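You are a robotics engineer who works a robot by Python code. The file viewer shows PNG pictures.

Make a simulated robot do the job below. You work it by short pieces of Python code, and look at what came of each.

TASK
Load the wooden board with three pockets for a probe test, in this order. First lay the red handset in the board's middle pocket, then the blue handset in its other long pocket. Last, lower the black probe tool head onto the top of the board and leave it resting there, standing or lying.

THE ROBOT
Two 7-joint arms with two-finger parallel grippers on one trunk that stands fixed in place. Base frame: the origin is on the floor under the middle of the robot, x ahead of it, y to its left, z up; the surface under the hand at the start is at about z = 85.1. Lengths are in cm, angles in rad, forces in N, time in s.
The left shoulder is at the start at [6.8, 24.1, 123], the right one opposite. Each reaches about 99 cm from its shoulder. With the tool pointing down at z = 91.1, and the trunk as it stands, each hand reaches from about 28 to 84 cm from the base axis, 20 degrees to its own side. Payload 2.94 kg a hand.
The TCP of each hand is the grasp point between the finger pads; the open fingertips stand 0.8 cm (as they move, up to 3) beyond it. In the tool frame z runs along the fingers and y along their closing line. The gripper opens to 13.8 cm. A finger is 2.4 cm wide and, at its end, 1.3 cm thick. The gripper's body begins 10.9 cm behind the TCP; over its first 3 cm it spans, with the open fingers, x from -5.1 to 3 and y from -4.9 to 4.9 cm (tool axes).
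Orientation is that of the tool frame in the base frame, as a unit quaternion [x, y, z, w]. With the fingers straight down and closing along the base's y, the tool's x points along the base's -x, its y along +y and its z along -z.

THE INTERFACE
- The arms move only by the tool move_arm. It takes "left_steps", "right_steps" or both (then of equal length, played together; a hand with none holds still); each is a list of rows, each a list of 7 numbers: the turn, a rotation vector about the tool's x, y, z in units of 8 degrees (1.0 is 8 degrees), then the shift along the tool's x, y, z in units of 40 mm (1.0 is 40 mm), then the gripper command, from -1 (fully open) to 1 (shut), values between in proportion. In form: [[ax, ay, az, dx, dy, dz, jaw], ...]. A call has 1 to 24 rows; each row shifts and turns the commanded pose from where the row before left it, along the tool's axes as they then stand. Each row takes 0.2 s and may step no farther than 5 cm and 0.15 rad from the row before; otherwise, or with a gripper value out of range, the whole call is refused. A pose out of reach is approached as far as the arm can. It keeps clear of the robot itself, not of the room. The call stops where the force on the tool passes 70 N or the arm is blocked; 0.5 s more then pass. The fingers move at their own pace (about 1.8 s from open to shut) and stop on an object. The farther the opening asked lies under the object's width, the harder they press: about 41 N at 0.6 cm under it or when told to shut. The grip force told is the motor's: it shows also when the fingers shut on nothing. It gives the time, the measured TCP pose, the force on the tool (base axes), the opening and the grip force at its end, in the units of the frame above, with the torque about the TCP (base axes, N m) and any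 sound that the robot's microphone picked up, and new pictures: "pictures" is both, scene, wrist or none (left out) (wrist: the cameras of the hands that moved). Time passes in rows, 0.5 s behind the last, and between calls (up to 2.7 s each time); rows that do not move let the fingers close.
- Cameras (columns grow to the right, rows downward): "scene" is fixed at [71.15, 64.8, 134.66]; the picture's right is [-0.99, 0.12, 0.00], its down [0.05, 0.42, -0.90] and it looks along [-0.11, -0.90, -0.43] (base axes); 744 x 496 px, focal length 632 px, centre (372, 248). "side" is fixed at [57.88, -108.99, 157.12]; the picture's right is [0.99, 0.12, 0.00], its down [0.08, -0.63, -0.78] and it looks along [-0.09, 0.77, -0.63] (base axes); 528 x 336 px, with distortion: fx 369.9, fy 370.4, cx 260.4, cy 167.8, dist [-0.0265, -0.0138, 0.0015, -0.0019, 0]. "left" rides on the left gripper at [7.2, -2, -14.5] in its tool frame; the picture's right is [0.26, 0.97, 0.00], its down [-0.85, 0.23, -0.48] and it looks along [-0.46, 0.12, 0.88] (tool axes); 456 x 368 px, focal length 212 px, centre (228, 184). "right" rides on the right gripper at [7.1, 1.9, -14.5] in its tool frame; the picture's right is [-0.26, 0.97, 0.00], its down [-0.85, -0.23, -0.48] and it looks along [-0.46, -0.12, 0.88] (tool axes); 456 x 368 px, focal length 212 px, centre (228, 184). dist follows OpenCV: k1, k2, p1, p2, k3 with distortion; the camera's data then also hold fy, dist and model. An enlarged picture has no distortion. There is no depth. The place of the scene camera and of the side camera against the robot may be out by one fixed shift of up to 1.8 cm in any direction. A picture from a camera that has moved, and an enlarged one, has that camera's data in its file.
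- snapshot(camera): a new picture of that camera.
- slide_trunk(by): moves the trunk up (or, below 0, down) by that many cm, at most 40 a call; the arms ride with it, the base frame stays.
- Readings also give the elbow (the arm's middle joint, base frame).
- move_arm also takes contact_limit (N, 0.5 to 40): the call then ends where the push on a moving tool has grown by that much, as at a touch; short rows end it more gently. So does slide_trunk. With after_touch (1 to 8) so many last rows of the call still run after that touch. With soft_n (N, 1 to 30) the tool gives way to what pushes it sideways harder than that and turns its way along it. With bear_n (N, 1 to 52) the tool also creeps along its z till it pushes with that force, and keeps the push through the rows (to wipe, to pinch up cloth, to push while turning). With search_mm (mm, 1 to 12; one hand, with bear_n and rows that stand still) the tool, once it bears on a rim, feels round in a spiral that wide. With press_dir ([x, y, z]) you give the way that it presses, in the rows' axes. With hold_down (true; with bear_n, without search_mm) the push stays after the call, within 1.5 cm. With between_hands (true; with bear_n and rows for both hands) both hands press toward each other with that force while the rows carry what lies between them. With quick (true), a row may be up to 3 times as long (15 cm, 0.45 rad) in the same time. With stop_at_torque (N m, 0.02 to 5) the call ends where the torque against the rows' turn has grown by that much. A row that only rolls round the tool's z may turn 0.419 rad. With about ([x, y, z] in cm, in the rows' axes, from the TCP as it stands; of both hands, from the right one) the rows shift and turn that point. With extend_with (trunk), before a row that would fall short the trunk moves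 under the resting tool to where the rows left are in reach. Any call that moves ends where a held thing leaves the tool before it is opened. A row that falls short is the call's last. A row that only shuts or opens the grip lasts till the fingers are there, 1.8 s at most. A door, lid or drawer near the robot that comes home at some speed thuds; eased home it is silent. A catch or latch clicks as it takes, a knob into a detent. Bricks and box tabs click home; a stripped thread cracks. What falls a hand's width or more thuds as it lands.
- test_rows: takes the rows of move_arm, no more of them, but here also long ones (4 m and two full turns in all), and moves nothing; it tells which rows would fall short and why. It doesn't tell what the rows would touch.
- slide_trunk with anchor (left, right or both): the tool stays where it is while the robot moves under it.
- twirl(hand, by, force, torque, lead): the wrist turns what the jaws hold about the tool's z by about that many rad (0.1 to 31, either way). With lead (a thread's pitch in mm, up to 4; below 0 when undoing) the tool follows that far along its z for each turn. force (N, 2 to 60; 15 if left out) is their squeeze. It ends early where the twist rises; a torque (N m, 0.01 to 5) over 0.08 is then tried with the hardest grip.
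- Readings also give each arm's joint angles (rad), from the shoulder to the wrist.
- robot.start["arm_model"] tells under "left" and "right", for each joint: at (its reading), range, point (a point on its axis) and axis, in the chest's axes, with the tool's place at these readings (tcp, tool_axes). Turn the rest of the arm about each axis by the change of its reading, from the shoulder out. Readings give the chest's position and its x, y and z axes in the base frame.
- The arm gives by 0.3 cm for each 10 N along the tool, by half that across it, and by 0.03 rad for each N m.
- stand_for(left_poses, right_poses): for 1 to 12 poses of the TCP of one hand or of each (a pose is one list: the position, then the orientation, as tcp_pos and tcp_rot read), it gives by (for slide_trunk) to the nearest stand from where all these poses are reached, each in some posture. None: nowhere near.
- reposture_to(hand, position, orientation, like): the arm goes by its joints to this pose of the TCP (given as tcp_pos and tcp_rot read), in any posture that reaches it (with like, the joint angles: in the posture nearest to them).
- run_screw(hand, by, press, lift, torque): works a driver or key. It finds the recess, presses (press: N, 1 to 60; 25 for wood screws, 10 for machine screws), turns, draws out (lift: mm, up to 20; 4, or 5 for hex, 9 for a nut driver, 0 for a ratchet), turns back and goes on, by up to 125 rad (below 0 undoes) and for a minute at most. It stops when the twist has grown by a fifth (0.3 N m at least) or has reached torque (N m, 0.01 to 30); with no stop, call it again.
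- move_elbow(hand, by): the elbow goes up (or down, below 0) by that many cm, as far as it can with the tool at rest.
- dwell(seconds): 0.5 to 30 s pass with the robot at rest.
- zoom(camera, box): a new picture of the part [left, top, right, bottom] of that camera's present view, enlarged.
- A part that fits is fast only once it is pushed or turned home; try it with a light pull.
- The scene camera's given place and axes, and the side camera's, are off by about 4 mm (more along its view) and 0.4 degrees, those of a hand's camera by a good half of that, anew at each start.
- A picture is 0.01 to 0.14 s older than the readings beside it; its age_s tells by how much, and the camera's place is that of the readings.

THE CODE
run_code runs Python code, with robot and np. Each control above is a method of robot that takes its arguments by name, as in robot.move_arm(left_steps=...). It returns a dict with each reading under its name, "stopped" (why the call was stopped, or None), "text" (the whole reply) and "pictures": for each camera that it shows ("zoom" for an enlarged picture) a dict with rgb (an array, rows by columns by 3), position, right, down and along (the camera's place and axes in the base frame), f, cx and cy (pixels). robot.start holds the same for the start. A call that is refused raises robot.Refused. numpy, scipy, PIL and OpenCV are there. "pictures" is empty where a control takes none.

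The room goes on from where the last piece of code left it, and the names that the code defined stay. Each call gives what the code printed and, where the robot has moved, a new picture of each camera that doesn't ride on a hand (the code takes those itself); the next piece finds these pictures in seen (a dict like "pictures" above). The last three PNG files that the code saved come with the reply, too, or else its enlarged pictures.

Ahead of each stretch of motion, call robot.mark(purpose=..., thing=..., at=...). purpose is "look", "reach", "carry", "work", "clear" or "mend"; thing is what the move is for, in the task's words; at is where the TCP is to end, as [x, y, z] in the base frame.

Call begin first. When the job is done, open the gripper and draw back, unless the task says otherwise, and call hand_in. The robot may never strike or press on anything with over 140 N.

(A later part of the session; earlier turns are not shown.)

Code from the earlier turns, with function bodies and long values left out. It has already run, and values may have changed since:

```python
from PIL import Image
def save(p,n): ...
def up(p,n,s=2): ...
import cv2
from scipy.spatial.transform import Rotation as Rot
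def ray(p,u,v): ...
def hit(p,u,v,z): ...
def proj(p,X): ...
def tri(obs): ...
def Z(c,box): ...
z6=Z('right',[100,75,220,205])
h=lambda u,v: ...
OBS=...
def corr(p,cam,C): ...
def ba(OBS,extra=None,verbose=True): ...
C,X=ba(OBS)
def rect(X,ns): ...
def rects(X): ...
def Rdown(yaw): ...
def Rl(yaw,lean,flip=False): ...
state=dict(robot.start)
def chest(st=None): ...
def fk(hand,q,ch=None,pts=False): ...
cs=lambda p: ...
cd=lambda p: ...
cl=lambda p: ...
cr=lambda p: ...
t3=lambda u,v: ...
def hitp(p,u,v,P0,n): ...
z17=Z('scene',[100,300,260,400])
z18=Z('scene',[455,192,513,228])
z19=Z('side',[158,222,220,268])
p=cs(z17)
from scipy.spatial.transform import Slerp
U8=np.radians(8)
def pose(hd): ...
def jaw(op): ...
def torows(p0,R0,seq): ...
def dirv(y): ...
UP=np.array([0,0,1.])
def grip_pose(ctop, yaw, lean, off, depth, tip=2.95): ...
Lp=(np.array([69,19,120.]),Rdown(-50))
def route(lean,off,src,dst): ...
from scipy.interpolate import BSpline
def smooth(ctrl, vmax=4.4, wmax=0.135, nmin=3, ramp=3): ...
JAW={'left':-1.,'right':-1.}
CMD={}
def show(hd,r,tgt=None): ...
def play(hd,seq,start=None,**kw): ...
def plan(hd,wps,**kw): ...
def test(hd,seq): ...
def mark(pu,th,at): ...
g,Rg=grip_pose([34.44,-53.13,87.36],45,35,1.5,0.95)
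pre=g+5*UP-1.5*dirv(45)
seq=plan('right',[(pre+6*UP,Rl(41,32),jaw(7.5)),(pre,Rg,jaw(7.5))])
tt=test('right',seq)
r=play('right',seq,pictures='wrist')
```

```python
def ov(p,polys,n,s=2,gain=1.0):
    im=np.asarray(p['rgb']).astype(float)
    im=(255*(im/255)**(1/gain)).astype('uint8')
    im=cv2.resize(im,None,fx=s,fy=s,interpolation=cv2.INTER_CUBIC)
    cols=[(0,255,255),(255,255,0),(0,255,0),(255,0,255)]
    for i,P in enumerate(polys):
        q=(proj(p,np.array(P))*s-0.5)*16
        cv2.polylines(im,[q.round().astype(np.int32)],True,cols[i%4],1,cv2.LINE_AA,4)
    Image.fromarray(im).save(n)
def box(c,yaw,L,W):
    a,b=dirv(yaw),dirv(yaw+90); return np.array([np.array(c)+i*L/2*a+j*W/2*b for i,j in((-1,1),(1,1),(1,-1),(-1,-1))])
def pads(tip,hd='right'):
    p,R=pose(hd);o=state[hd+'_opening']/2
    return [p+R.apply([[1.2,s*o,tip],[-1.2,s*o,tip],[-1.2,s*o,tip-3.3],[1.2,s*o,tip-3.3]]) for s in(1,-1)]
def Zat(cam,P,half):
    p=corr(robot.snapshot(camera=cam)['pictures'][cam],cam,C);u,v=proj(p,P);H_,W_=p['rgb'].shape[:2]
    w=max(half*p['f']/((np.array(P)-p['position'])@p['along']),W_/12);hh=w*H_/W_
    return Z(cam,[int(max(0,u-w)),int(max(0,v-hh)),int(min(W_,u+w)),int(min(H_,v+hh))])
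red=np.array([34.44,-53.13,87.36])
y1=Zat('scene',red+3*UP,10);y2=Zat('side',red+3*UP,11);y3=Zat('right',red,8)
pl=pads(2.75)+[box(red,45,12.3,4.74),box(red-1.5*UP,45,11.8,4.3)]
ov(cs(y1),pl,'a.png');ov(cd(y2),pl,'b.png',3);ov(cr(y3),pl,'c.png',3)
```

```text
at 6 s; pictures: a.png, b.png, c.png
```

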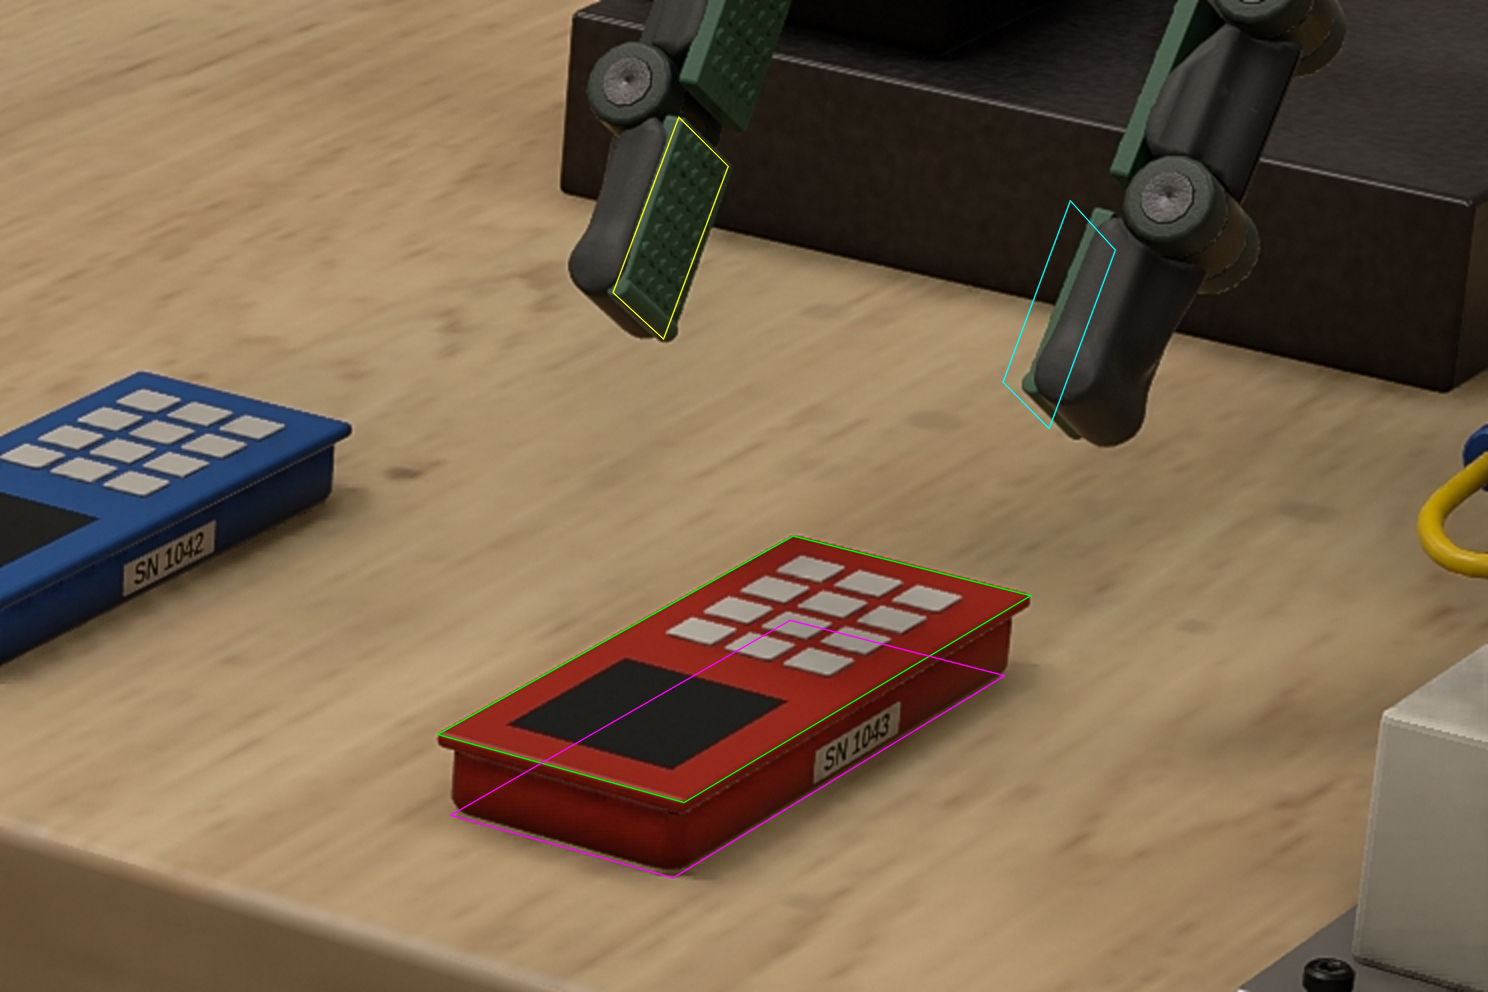

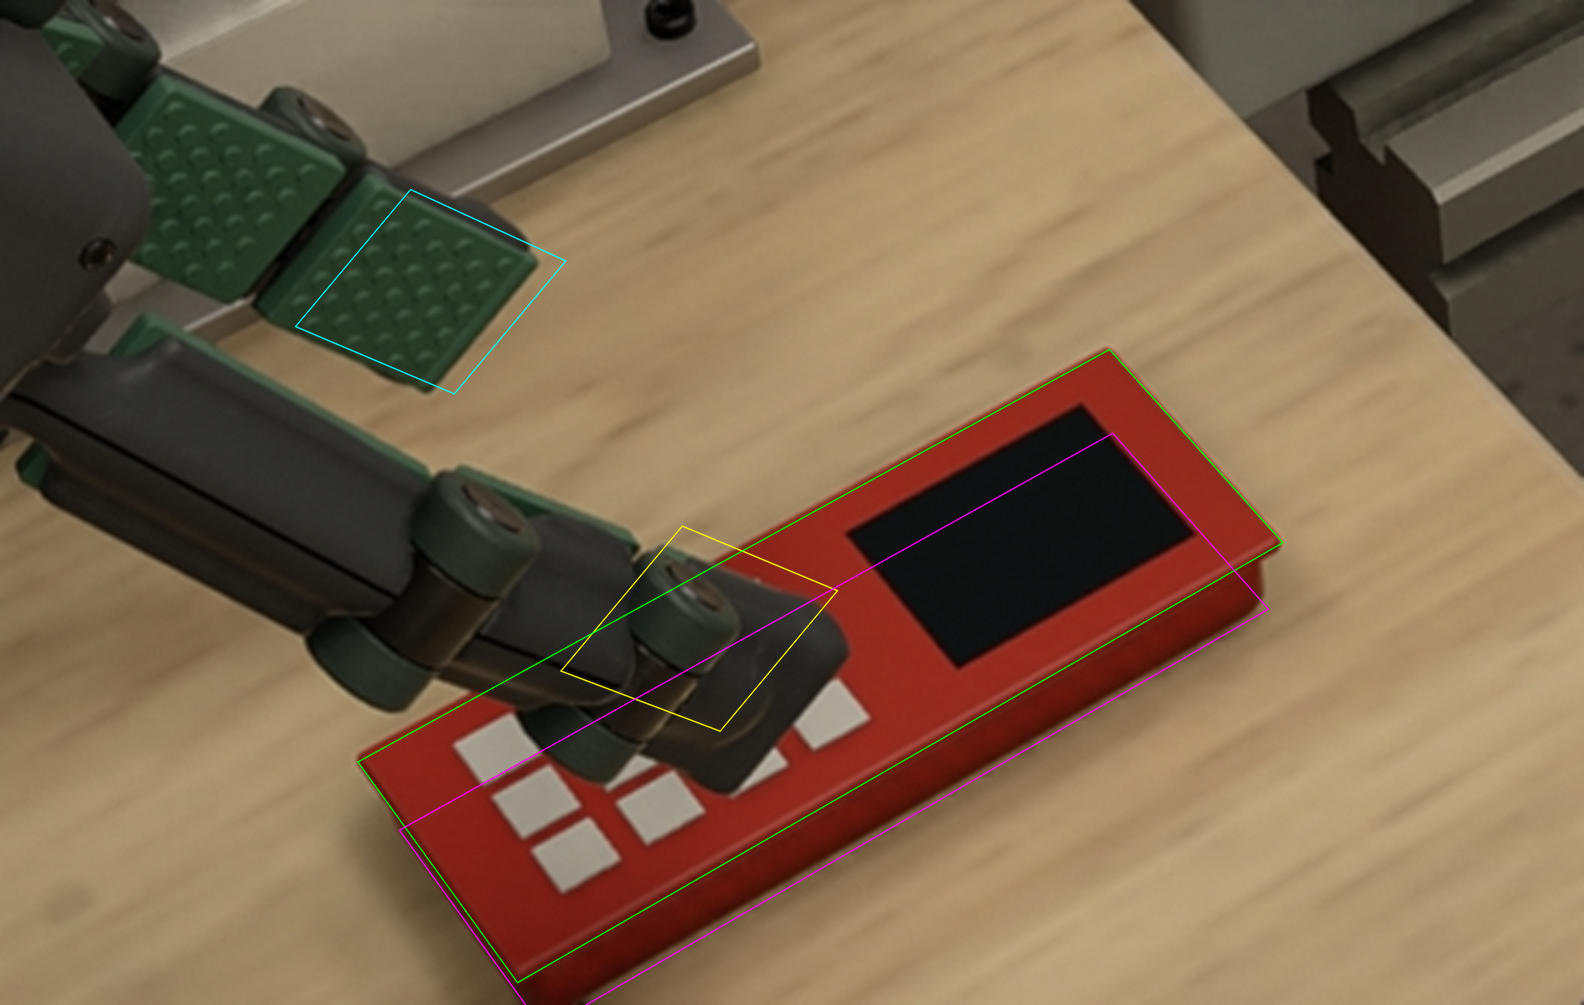

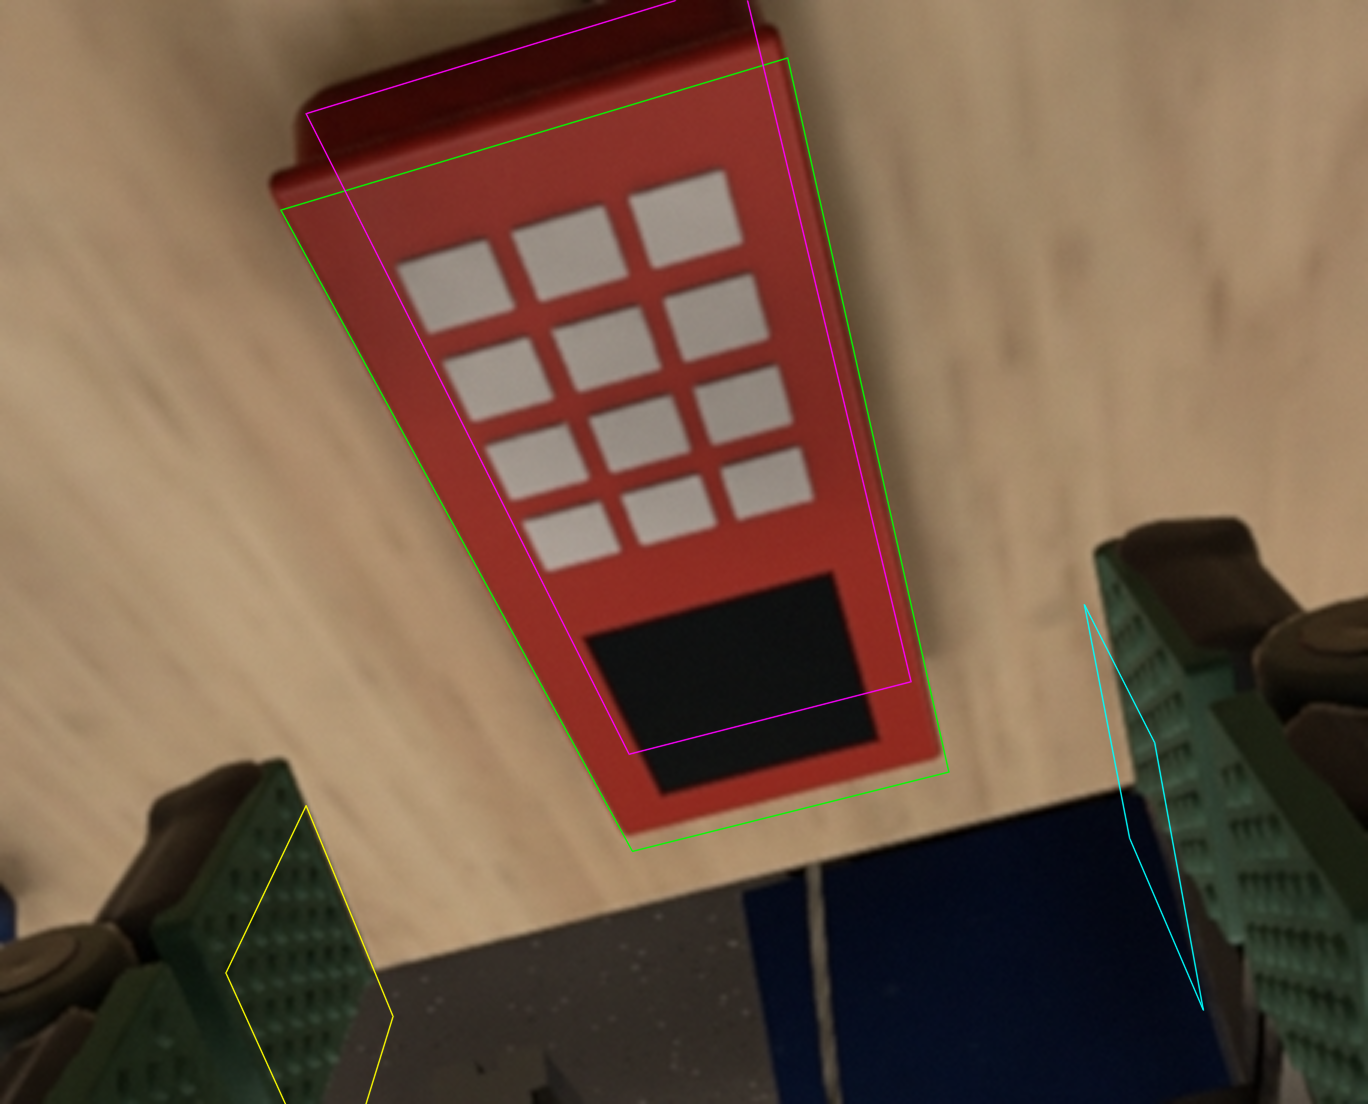

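```python
p,R=pose('right')
for nm,o in [('+y upper',[(cs(y1),*h(1023,388)),(cd(y2),*t3(539,263))]),('+y lower',[(cs(y1),*h(1074,439)),(cd(y2),*t3(427,394))]),('+y lower3',[(cs(y1),*h(1074,439)),(cd(y2),*t3(427,394)),(cr(y3),*t3(1095,548))]),('-y lower',[(cs(y1),*h(672,340)),(cr(y3),*t3(285,760))])]:
    Xp,e=tri(o);print(nm,Xp,e,R.inv().apply(Xp-p).round(2))
SC={'Kn':((839,523),(816,338),(576,202),(833,571)),'Kf':((491,431),(961,513),(536,290),(584,637)),'Sn':((589,671),(1118,172),(687,265),(879,740)),'Sf':((236,574),(1266,340),(647,348),(663,797))}
OBS2=list(OBS)
for k,(a,b,c,d) in SC.items():
    OBS2+=[('Hs'+k,'scene',z18,h(*a)),('Hs'+k,'side',z19,t3(*b)),('Hs'+k,'right',z6,h(*c)),('Hs'+k,'right',y3,t3(*d))]
OBS2+=[('F1','scene',y1,h(1074,439)),('F1','side',y2,t3(427,394)),('F1','right',y3,t3(1095,548)),('F2','scene',y1,h(672,340)),('F2','right',y3,t3(285,760)),('F3','scene',y1,h(1023,388)),('F3','side',y2,t3(539,263))]
p_h,R_h=p,R
def extra(X):
    a,b,c=[R_h.inv().apply(X[n]-p_h) for n in('F1','F2','F3')]
    return [(a[1]+b[1])/0.08,(a[0]+c[0])/0.08,(a[0]-b[0])/.08,(a[2]-b[2])/.08]
C2,X2=ba(OBS2,extra,verbose=False);rects(X2);print(C2.round(3))
for n in('F1','F2','F3'):print(n,X2[n].round(2),R.inv().apply(X2[n]-p).round(2))
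print(rect(X2,['Hs'+s for s in('Kn','Sn','Sf','Kf')]))
y4=Z('left',[128,165,272,285]);ov(corr(y4,'left',C2),[[X2['B'+k+s] for s in('NL','FL','FR','NR')] for k in 'bmos'],'a.png',3)
```

```text
+y upper [ 30.53 -51.27  92.92] [0.02, 0.02] [-0.92  4.02  2.68]
+y lower [ 29.09 -52.58  91.49] [0.01, 0.01] [1.5  4.11 2.74]
+y lower3 [ 29.09 -52.69  91.44] [0.03, 0.12, 0.14] [1.59 4.03 2.74]
-y lower [ 34.53 -58.29  91.43] [0.06, 0.06] [ 1.69 -3.77  2.64]
b (array([90.56, -7.29, 89.83]), np.float64(30.11), np.float64(30.07), np.float64(40.84), np.float64(-49.27))
m (array([91.15, -7.86, 89.83]), np.float64(12.39), np.float64(5.27), np.float64(40.99), np.float64(-49.48))
o (array([85.26, -1.16, 89.83]), np.float64(12.43), np.float64(4.96), np.float64(40.75), np.float64(-49.14))
s (array([ 96.42, -13.98,  89.83]), np.float64(6.79), np.float64(3.95), np.float64(41.17), np.float64(-49.98))
r (array([ 34.71, -53.1 ,  87.4 ]), np.float64(12.29), np.float64(4.73), np.float64(44.93), np.float64(-44.85))
b (array([ 44.61, -63.03,  87.4 ]), np.float64(12.27), np.float64(4.74), np.float64(44.93), np.float64(-44.67))
[ 0.974  0.831  0.582 -0.117  0.101 -0.071  0.005 -0.002 -0.008 -0.063
 -0.094 -0.176 -0.001  0.     0.005 -0.125 -0.009 -0.135  0.001 -0.001
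 -0.003  0.062  0.362  0.273  0.003  0.004  0.004]
F1 [ 29.4  -52.57  91.51] [1.3  3.9  2.85]
F2 [ 34.87 -58.12  91.52] [ 1.34 -3.89  2.78]
F3 [ 30.82 -51.22  92.93] [-1.12  3.85  2.82]
(array([ 36.96, -50.82,  87.45]), np.float64(3.97), np.float64(3.17), np.float64(44.88), np.float64(-44.94))
at 6 s; pictures: a.png
```

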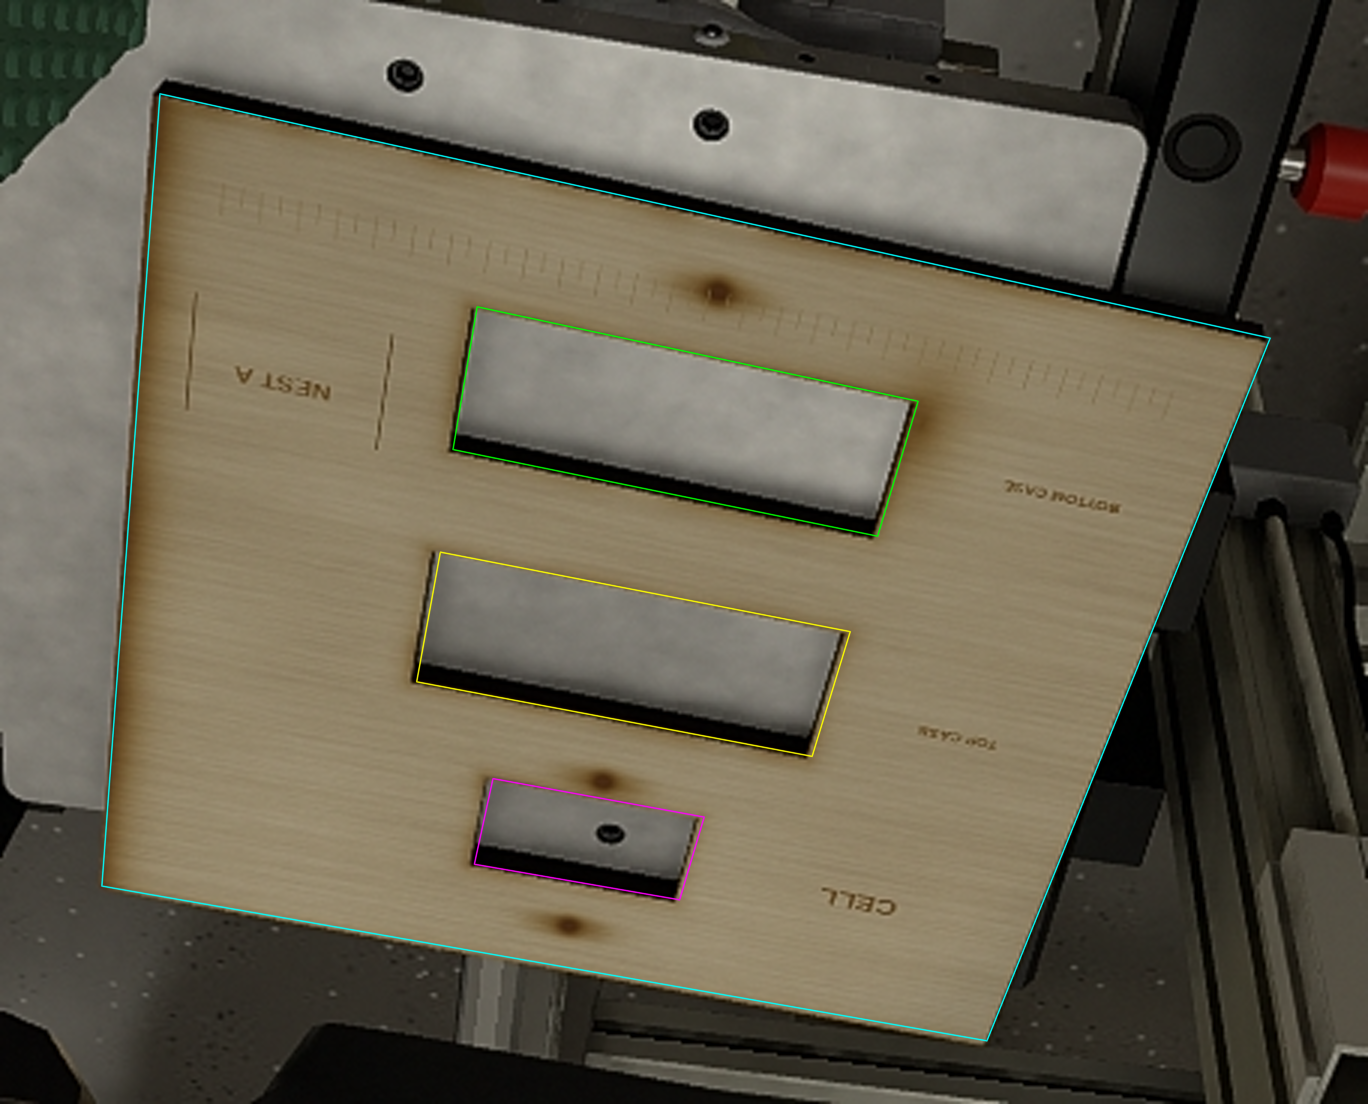

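```python
C,X=C2,X2
red=np.array([34.71,-53.10,87.42]);blue=np.array([44.61,-63.03,87.42])
g,Rg=grip_pose(red,44.95,35,1.5,0.95,tip=3.0)
seq=plan('right',[(g+2*UP,Rg,jaw(6.6)),(g,Rg,jaw(6.2))],vmax=1.5,ramp=2)
mark('reach','red handset',g)
r=play('right',seq,contact_limit=10)
if r['stopped'] is None:
    r=play('right',[(*pose('right'),jaw(3.9))])
y1=Zat('scene',red+1*UP,8);y2=Zat('side',red+1*UP,9);y3=Zat('right',red,8)
pl=pads(3.0)+[box(red,45,12.3,4.74)]
ov(cs(y1),pl,'a.png');ov(cd(y2),pl,'b.png',3);ov(cr(y3),pl,'c.png',3)
```

```text
t 8.4 stopped None pos [ 33.2  -54.65  89.53] F [-0.8, -0.1, 0.6] M [-0.01, -0.03, 0.01] open 6.23 grip 0.0
  q [1.223, 2.217, -1.834, 2.105, 2.519, -0.569, -1.375] elbow [-2.07, -58.24, 135.33] chest [2.5, -0.0, 120.6]
  err [ 0.07  0.03 -0.09] [ 0.01 -0.53 -0.12]
   {"right joints allow a turn about the tool's z of": [4.538, -1.92]}
t 9.7 stopped None pos [ 33.24 -54.66  89.49] F [0.1, -0.7, 0.0] M [0.02, 0.01, -0.01] open 4.79 grip 39.2
  q [1.223, 2.217, -1.836, 2.103, 2.519, -0.571, -1.375] elbow [-2.07, -58.24, 135.33] chest [2.5, -0.0, 120.6]
  err [ 0.04 -0.01 -0.04] [0.1  0.04 0.03]
   {'left_mean force': [-0.01, -0.06, -0.03], 'right_mean force': [-0.08, 0.05, 0.01], "right joints allow a turn about the tool's z of": [4.538, -1.92]}
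at 10 s; pictures: scene, side, a.png, b.png, c.png
```

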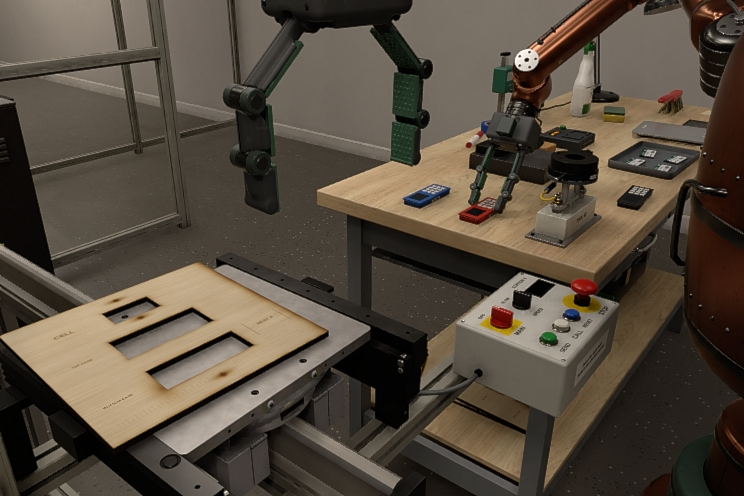

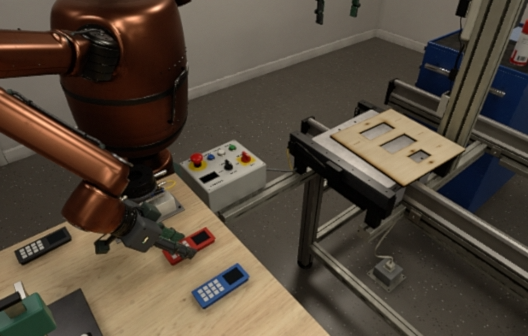

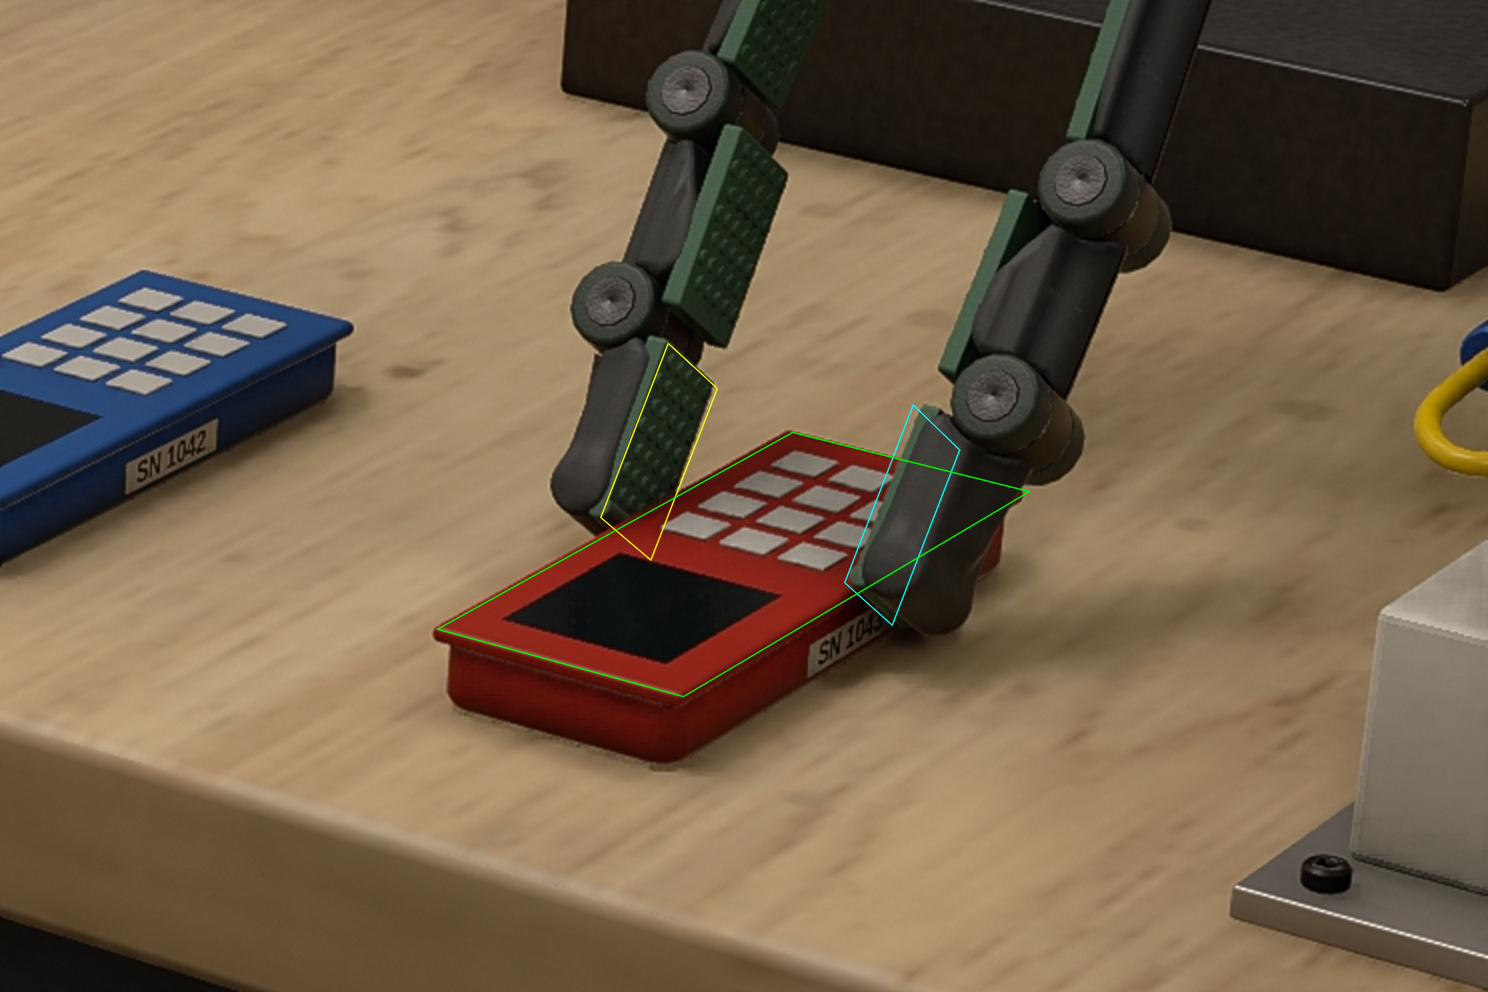

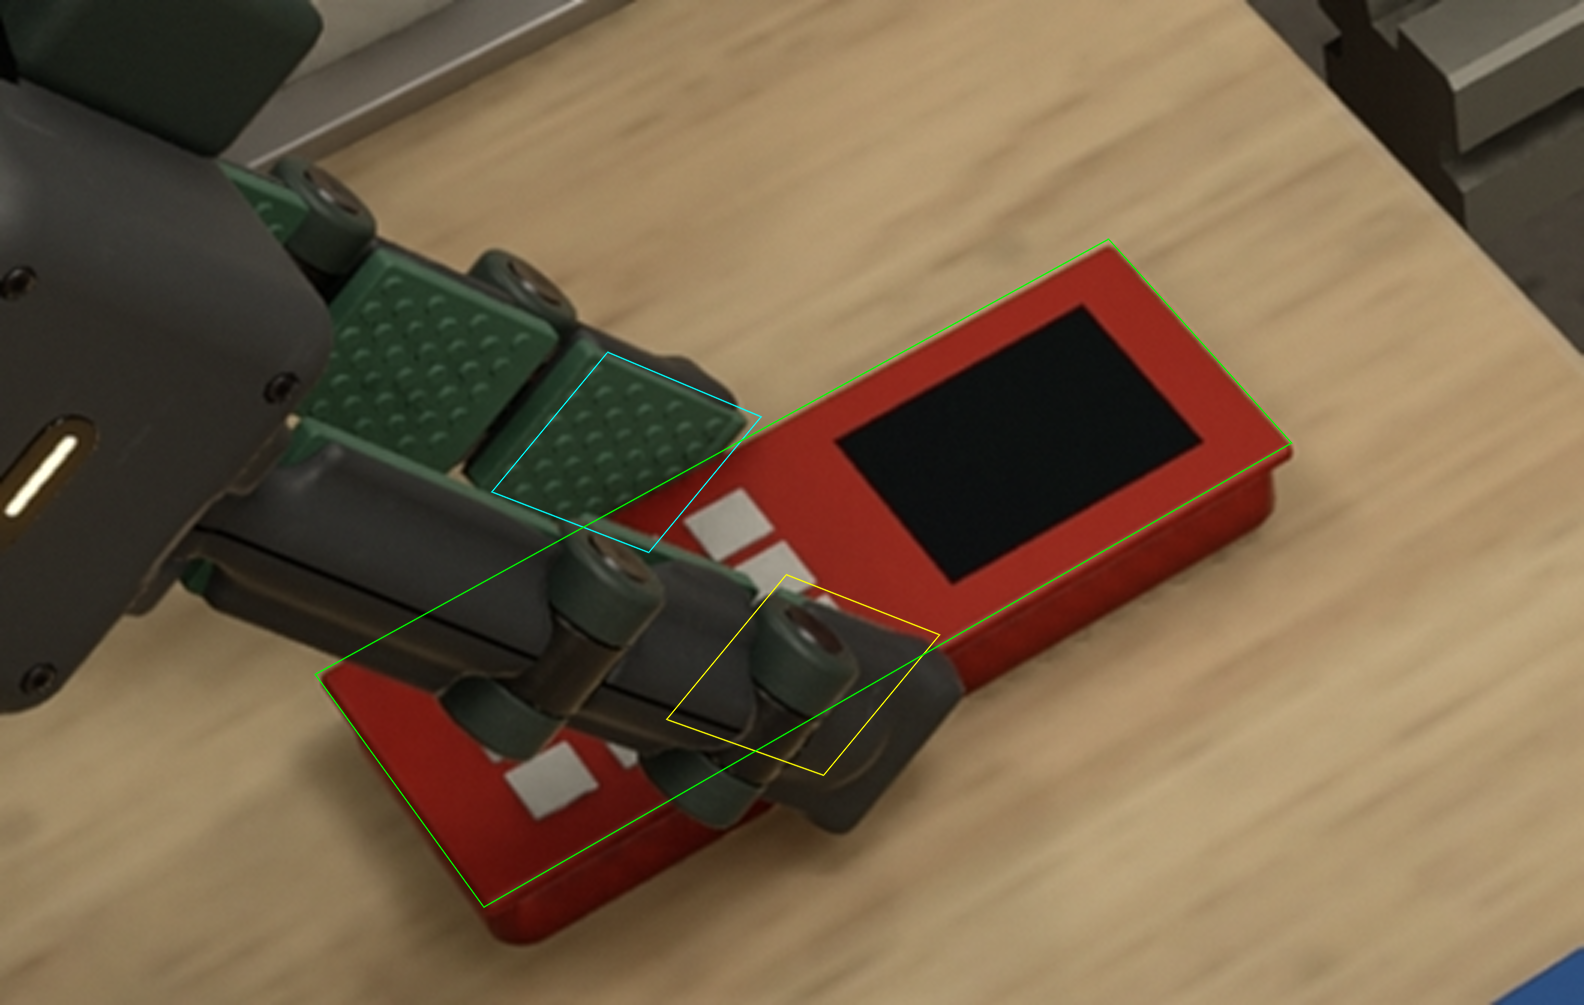

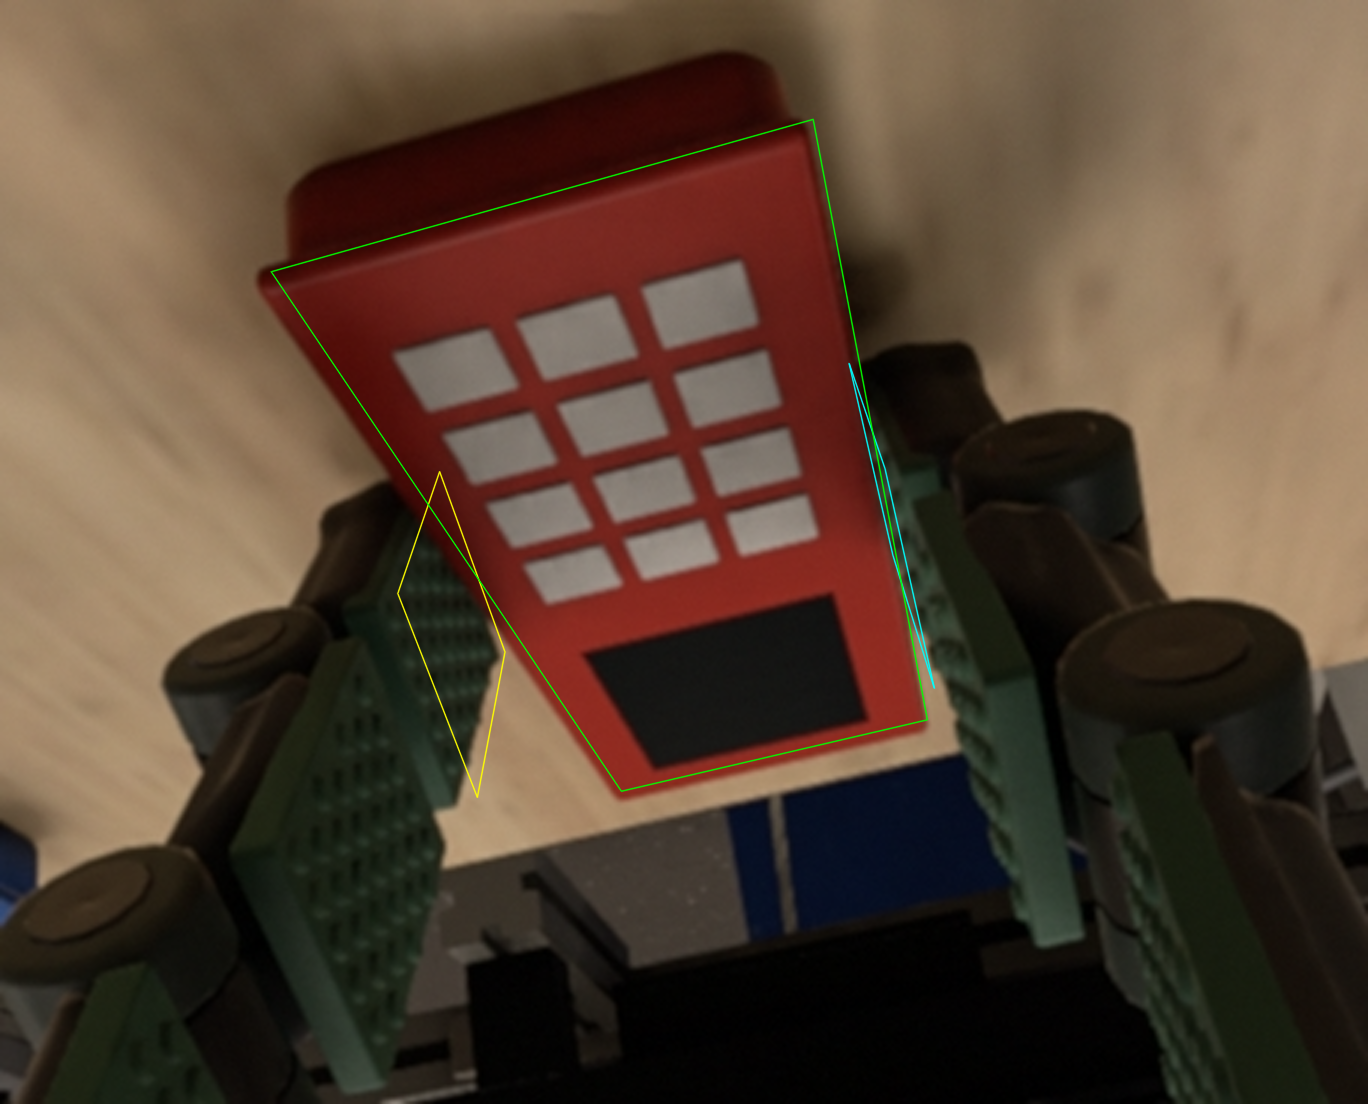

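```python
def Rz(y): return Rot.from_euler('z',y,degrees=True)
def rel(c,Ro):
    p,R=pose('right'); return R.inv().apply(np.array(c)-p),R.inv()*Ro
def tool_for(c,Ro,G):
    R=Ro*G[1].inv(); return np.array(c)-R.apply(G[0]),R
G=rel(red+[0.06,-0.04,0],Rz(44.9)); held_ref=y3
mid=np.array([91.13,-7.86,89.83]);oth=np.array([85.26,-1.16,89.83]);BY=40.8
d,Rd=tool_for(mid+2.7*UP,Rz(BY),G);p,R=pose('right');j=JAW['right']
seq=plan('right',[(p+14*UP,R,j),(0.5*(p+d)+13*UP,Rd,j),(d+8*UP-3*dirv(BY),Rd,j),(d,Rd,j)],vmax=4.2);tt=test('right',seq);print(len(seq),tt)
assert 'every row' in tt
mark('carry','red handset',d-1.8*UP);r=play('right',seq)
def held(G):
    p,R=pose('right'); return p+R.apply(G[0]),R*G[1]
def look_at(pk,L,W,G):
    global y1,y2,y3
    c,Ro=held(G);print('held',c.round(2),Ro.as_euler('ZYX',degrees=True).round(2))
    y1=Zat('scene',pk+1.5*UP,9);y2=Zat('side',pk+1.5*UP,9);y3=Zat('left',pk+1.5*UP,8.5)
    pl=[box(pk,BY,L,W),c+Ro.apply(box([0,0,0],0,12.3,4.74)),c+Ro.apply(box([3.2,0,0.03],0,3.97,3.17))]
    ov(cs(y1),pl,'a.png');ov(cd(y2),pl,'b.png',3);ov(cl(y3),pl,'c.png',3)
look_at(mid,12.4,5.3,G)
```

```text
23 every row is in reach
t 11.7 stopped stopped in row 7 (right hand): the held thing left the tool; the commanded pose is now the measured one pos [ 43.42 -46.56 103.6 ] F [0.4, -0.1, 0.1] M [0.01, -0.01, 0.0] open 3.88 grip 0.1
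  q [1.154, 2.206, -1.276, 2.253, 2.271, -0.723, -0.679] elbow [-0.54, -57.79, 137.24] chest [2.44, -0.03, 120.69]
  err [-46.08 -37.29   9.  ] [-0.02  0.64  3.  ]
   {"right joints allow a turn about the tool's z of": [4.014, -2.443], 'stopped in row 7 (right hand)': 'the held thing left the tool; the commanded pose is now the measured one'}
held [ 44.96 -45.07 101.51] [43.8   0.49  0.42]
at 12 s; pictures: scene, side, a.png, b.png, c.png
```

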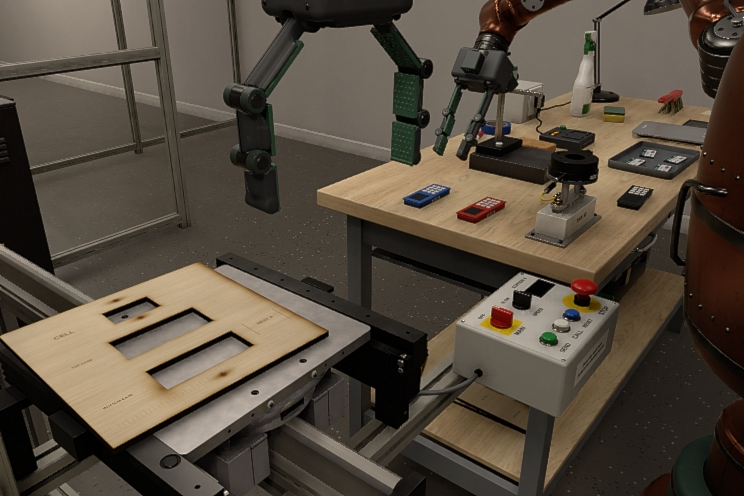

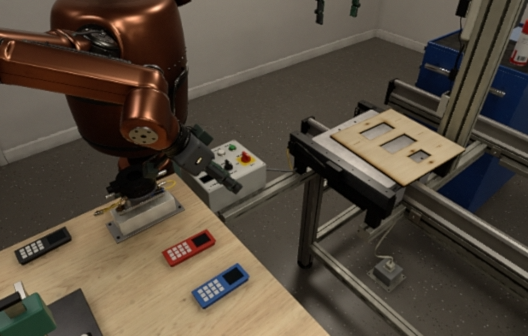

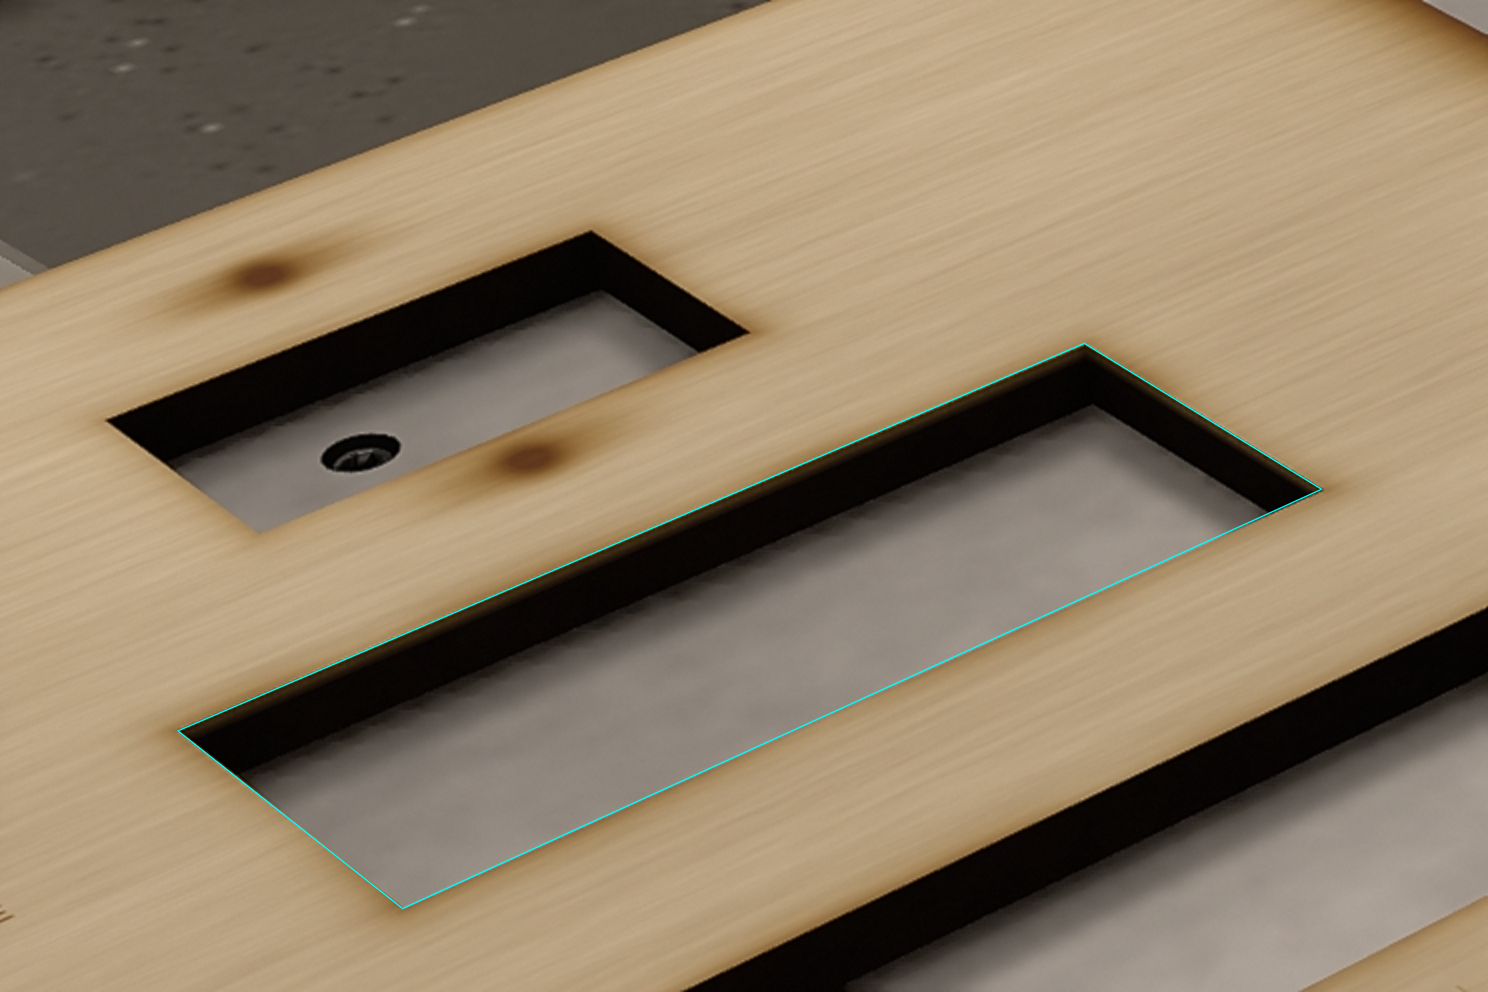

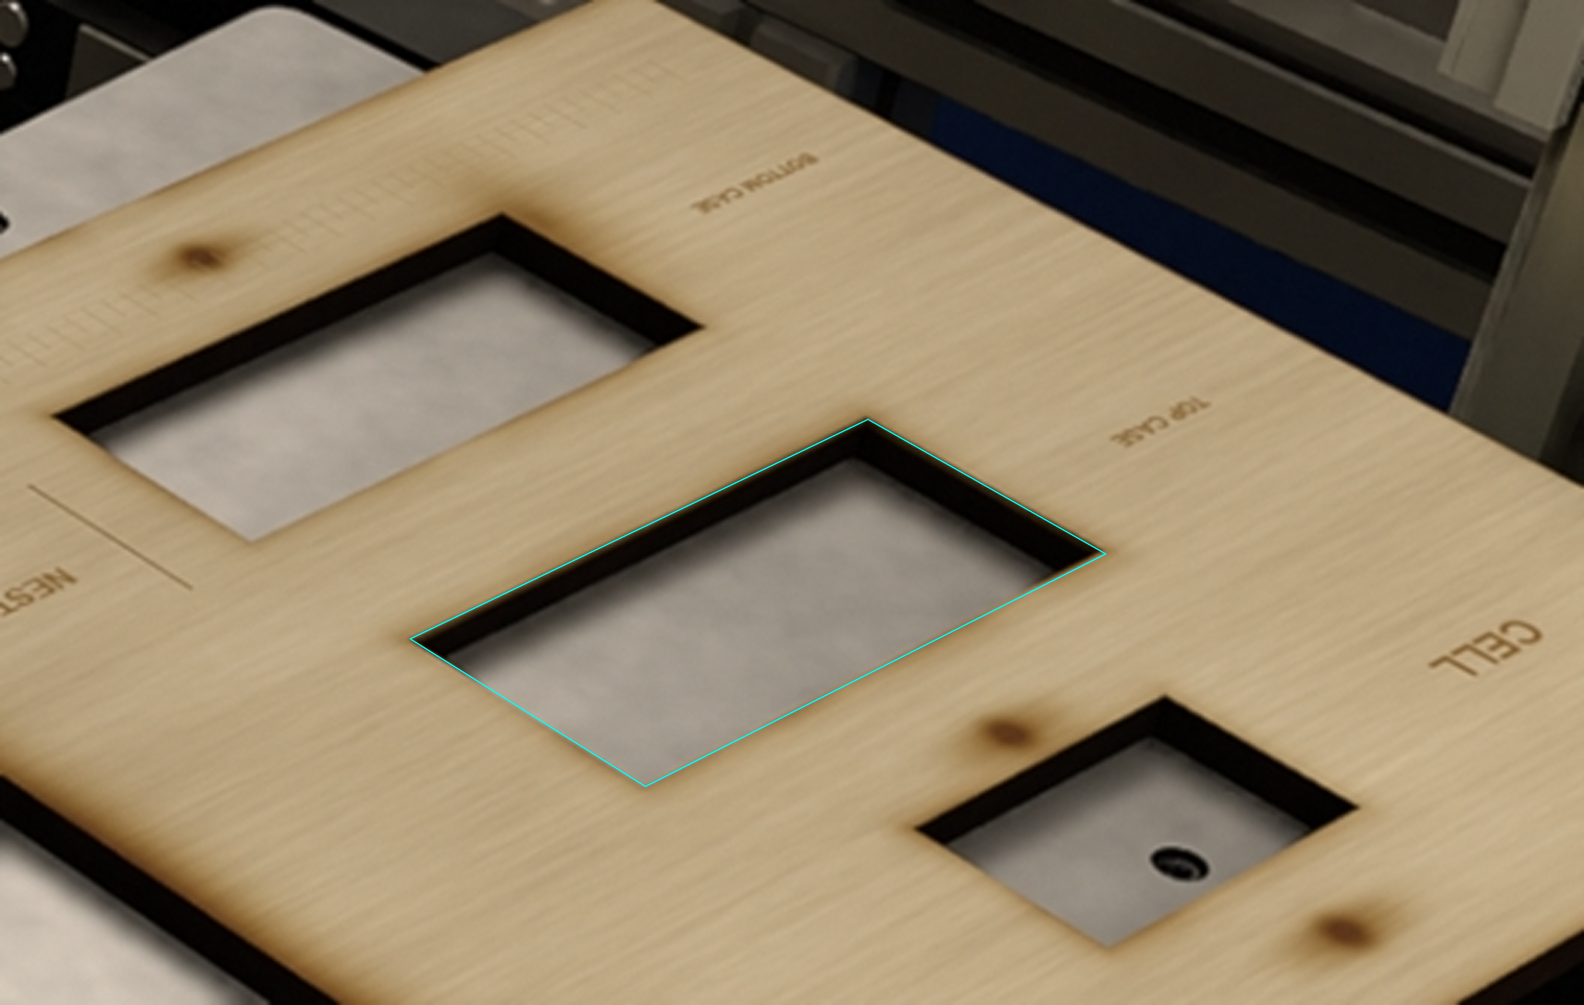

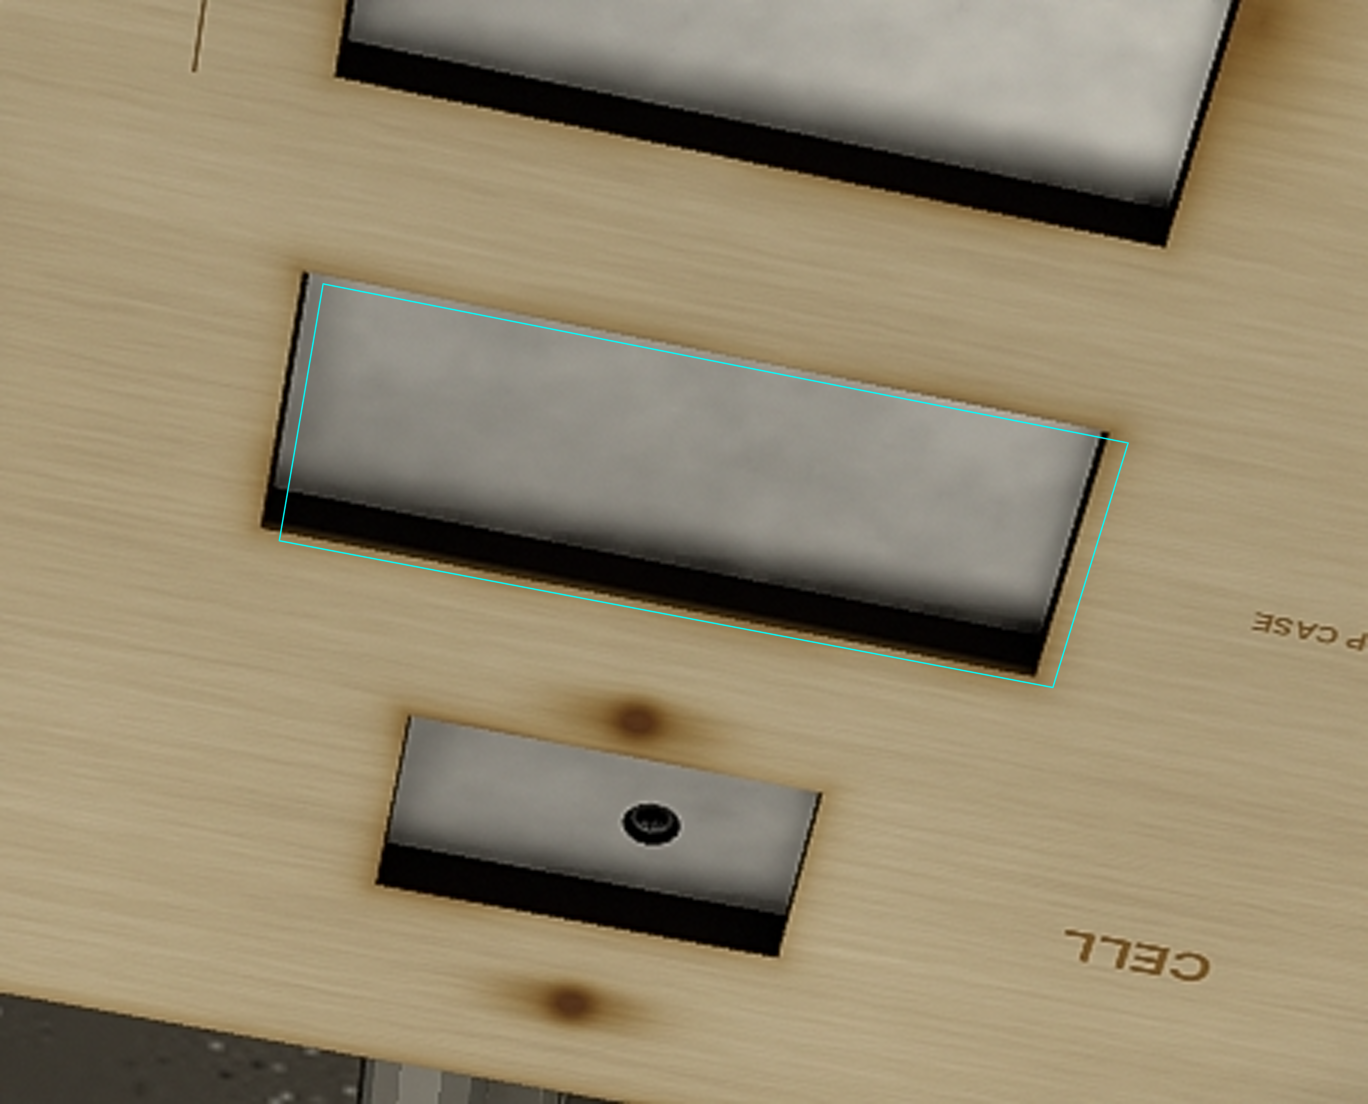

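```python
print(r['text'])
y1=Zat('scene',red,8);y2=Zat('side',red,9)
p,R=pose('right');y3=Zat('scene',p,4)
pl=[box(red,45,12.3,4.74)]
ov(cs(y1),pl,'a.png');ov(cd(y2),pl,'b.png',3);ov(cs(y3),pads(3.0),'c.png',2,1.5)
```

```text
time: 11.7
left_tcp_pos: [68.77, 19.17, 120.07]
left_tcp_rot: [0.423, 0.906, -0.001, 0.002]
left_ft_force: [0.6, -0.3, 0.4]
left_moment: [-0.04, -0.04, 0.03]
left_opening: 13.8
left_finger_force: 0.1
left_joint angles: [1.84, 0.852, -1.208, 1.244, 1.82, -1.848, -0.035]
left_elbow: [39.47, 37.48, 135.2]
right_tcp_pos: [43.42, -46.56, 103.6]
right_tcp_rot: [-0.355, 0.885, 0.113, 0.278]
right_ft_force: [0.4, -0.1, 0.1]
right_moment: [0.01, -0.01, 0.0]
right_opening: 3.88
right_finger_force: 0.1
right_joint angles: [1.154, 2.206, -1.276, 2.253, 2.271, -0.723, -0.679]
right_elbow: [-0.54, -57.79, 137.24]
right joints allow a turn about the tool's z of: [4.014, -2.443]
trunk travel left (down, up): [-37.7, 35.7]
chest position: [2.44, -0.03, 120.69]
chest axes: [[0.9976, -0.0002, -0.0686], [0.0002, 1.0, 0.0003], [0.0686, -0.0003, 0.9976]]
stopped in row 7 (right hand): the held thing left the tool; the commanded pose is now the measured one
at 12 s; pictures: a.png, b.png, c.png
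```

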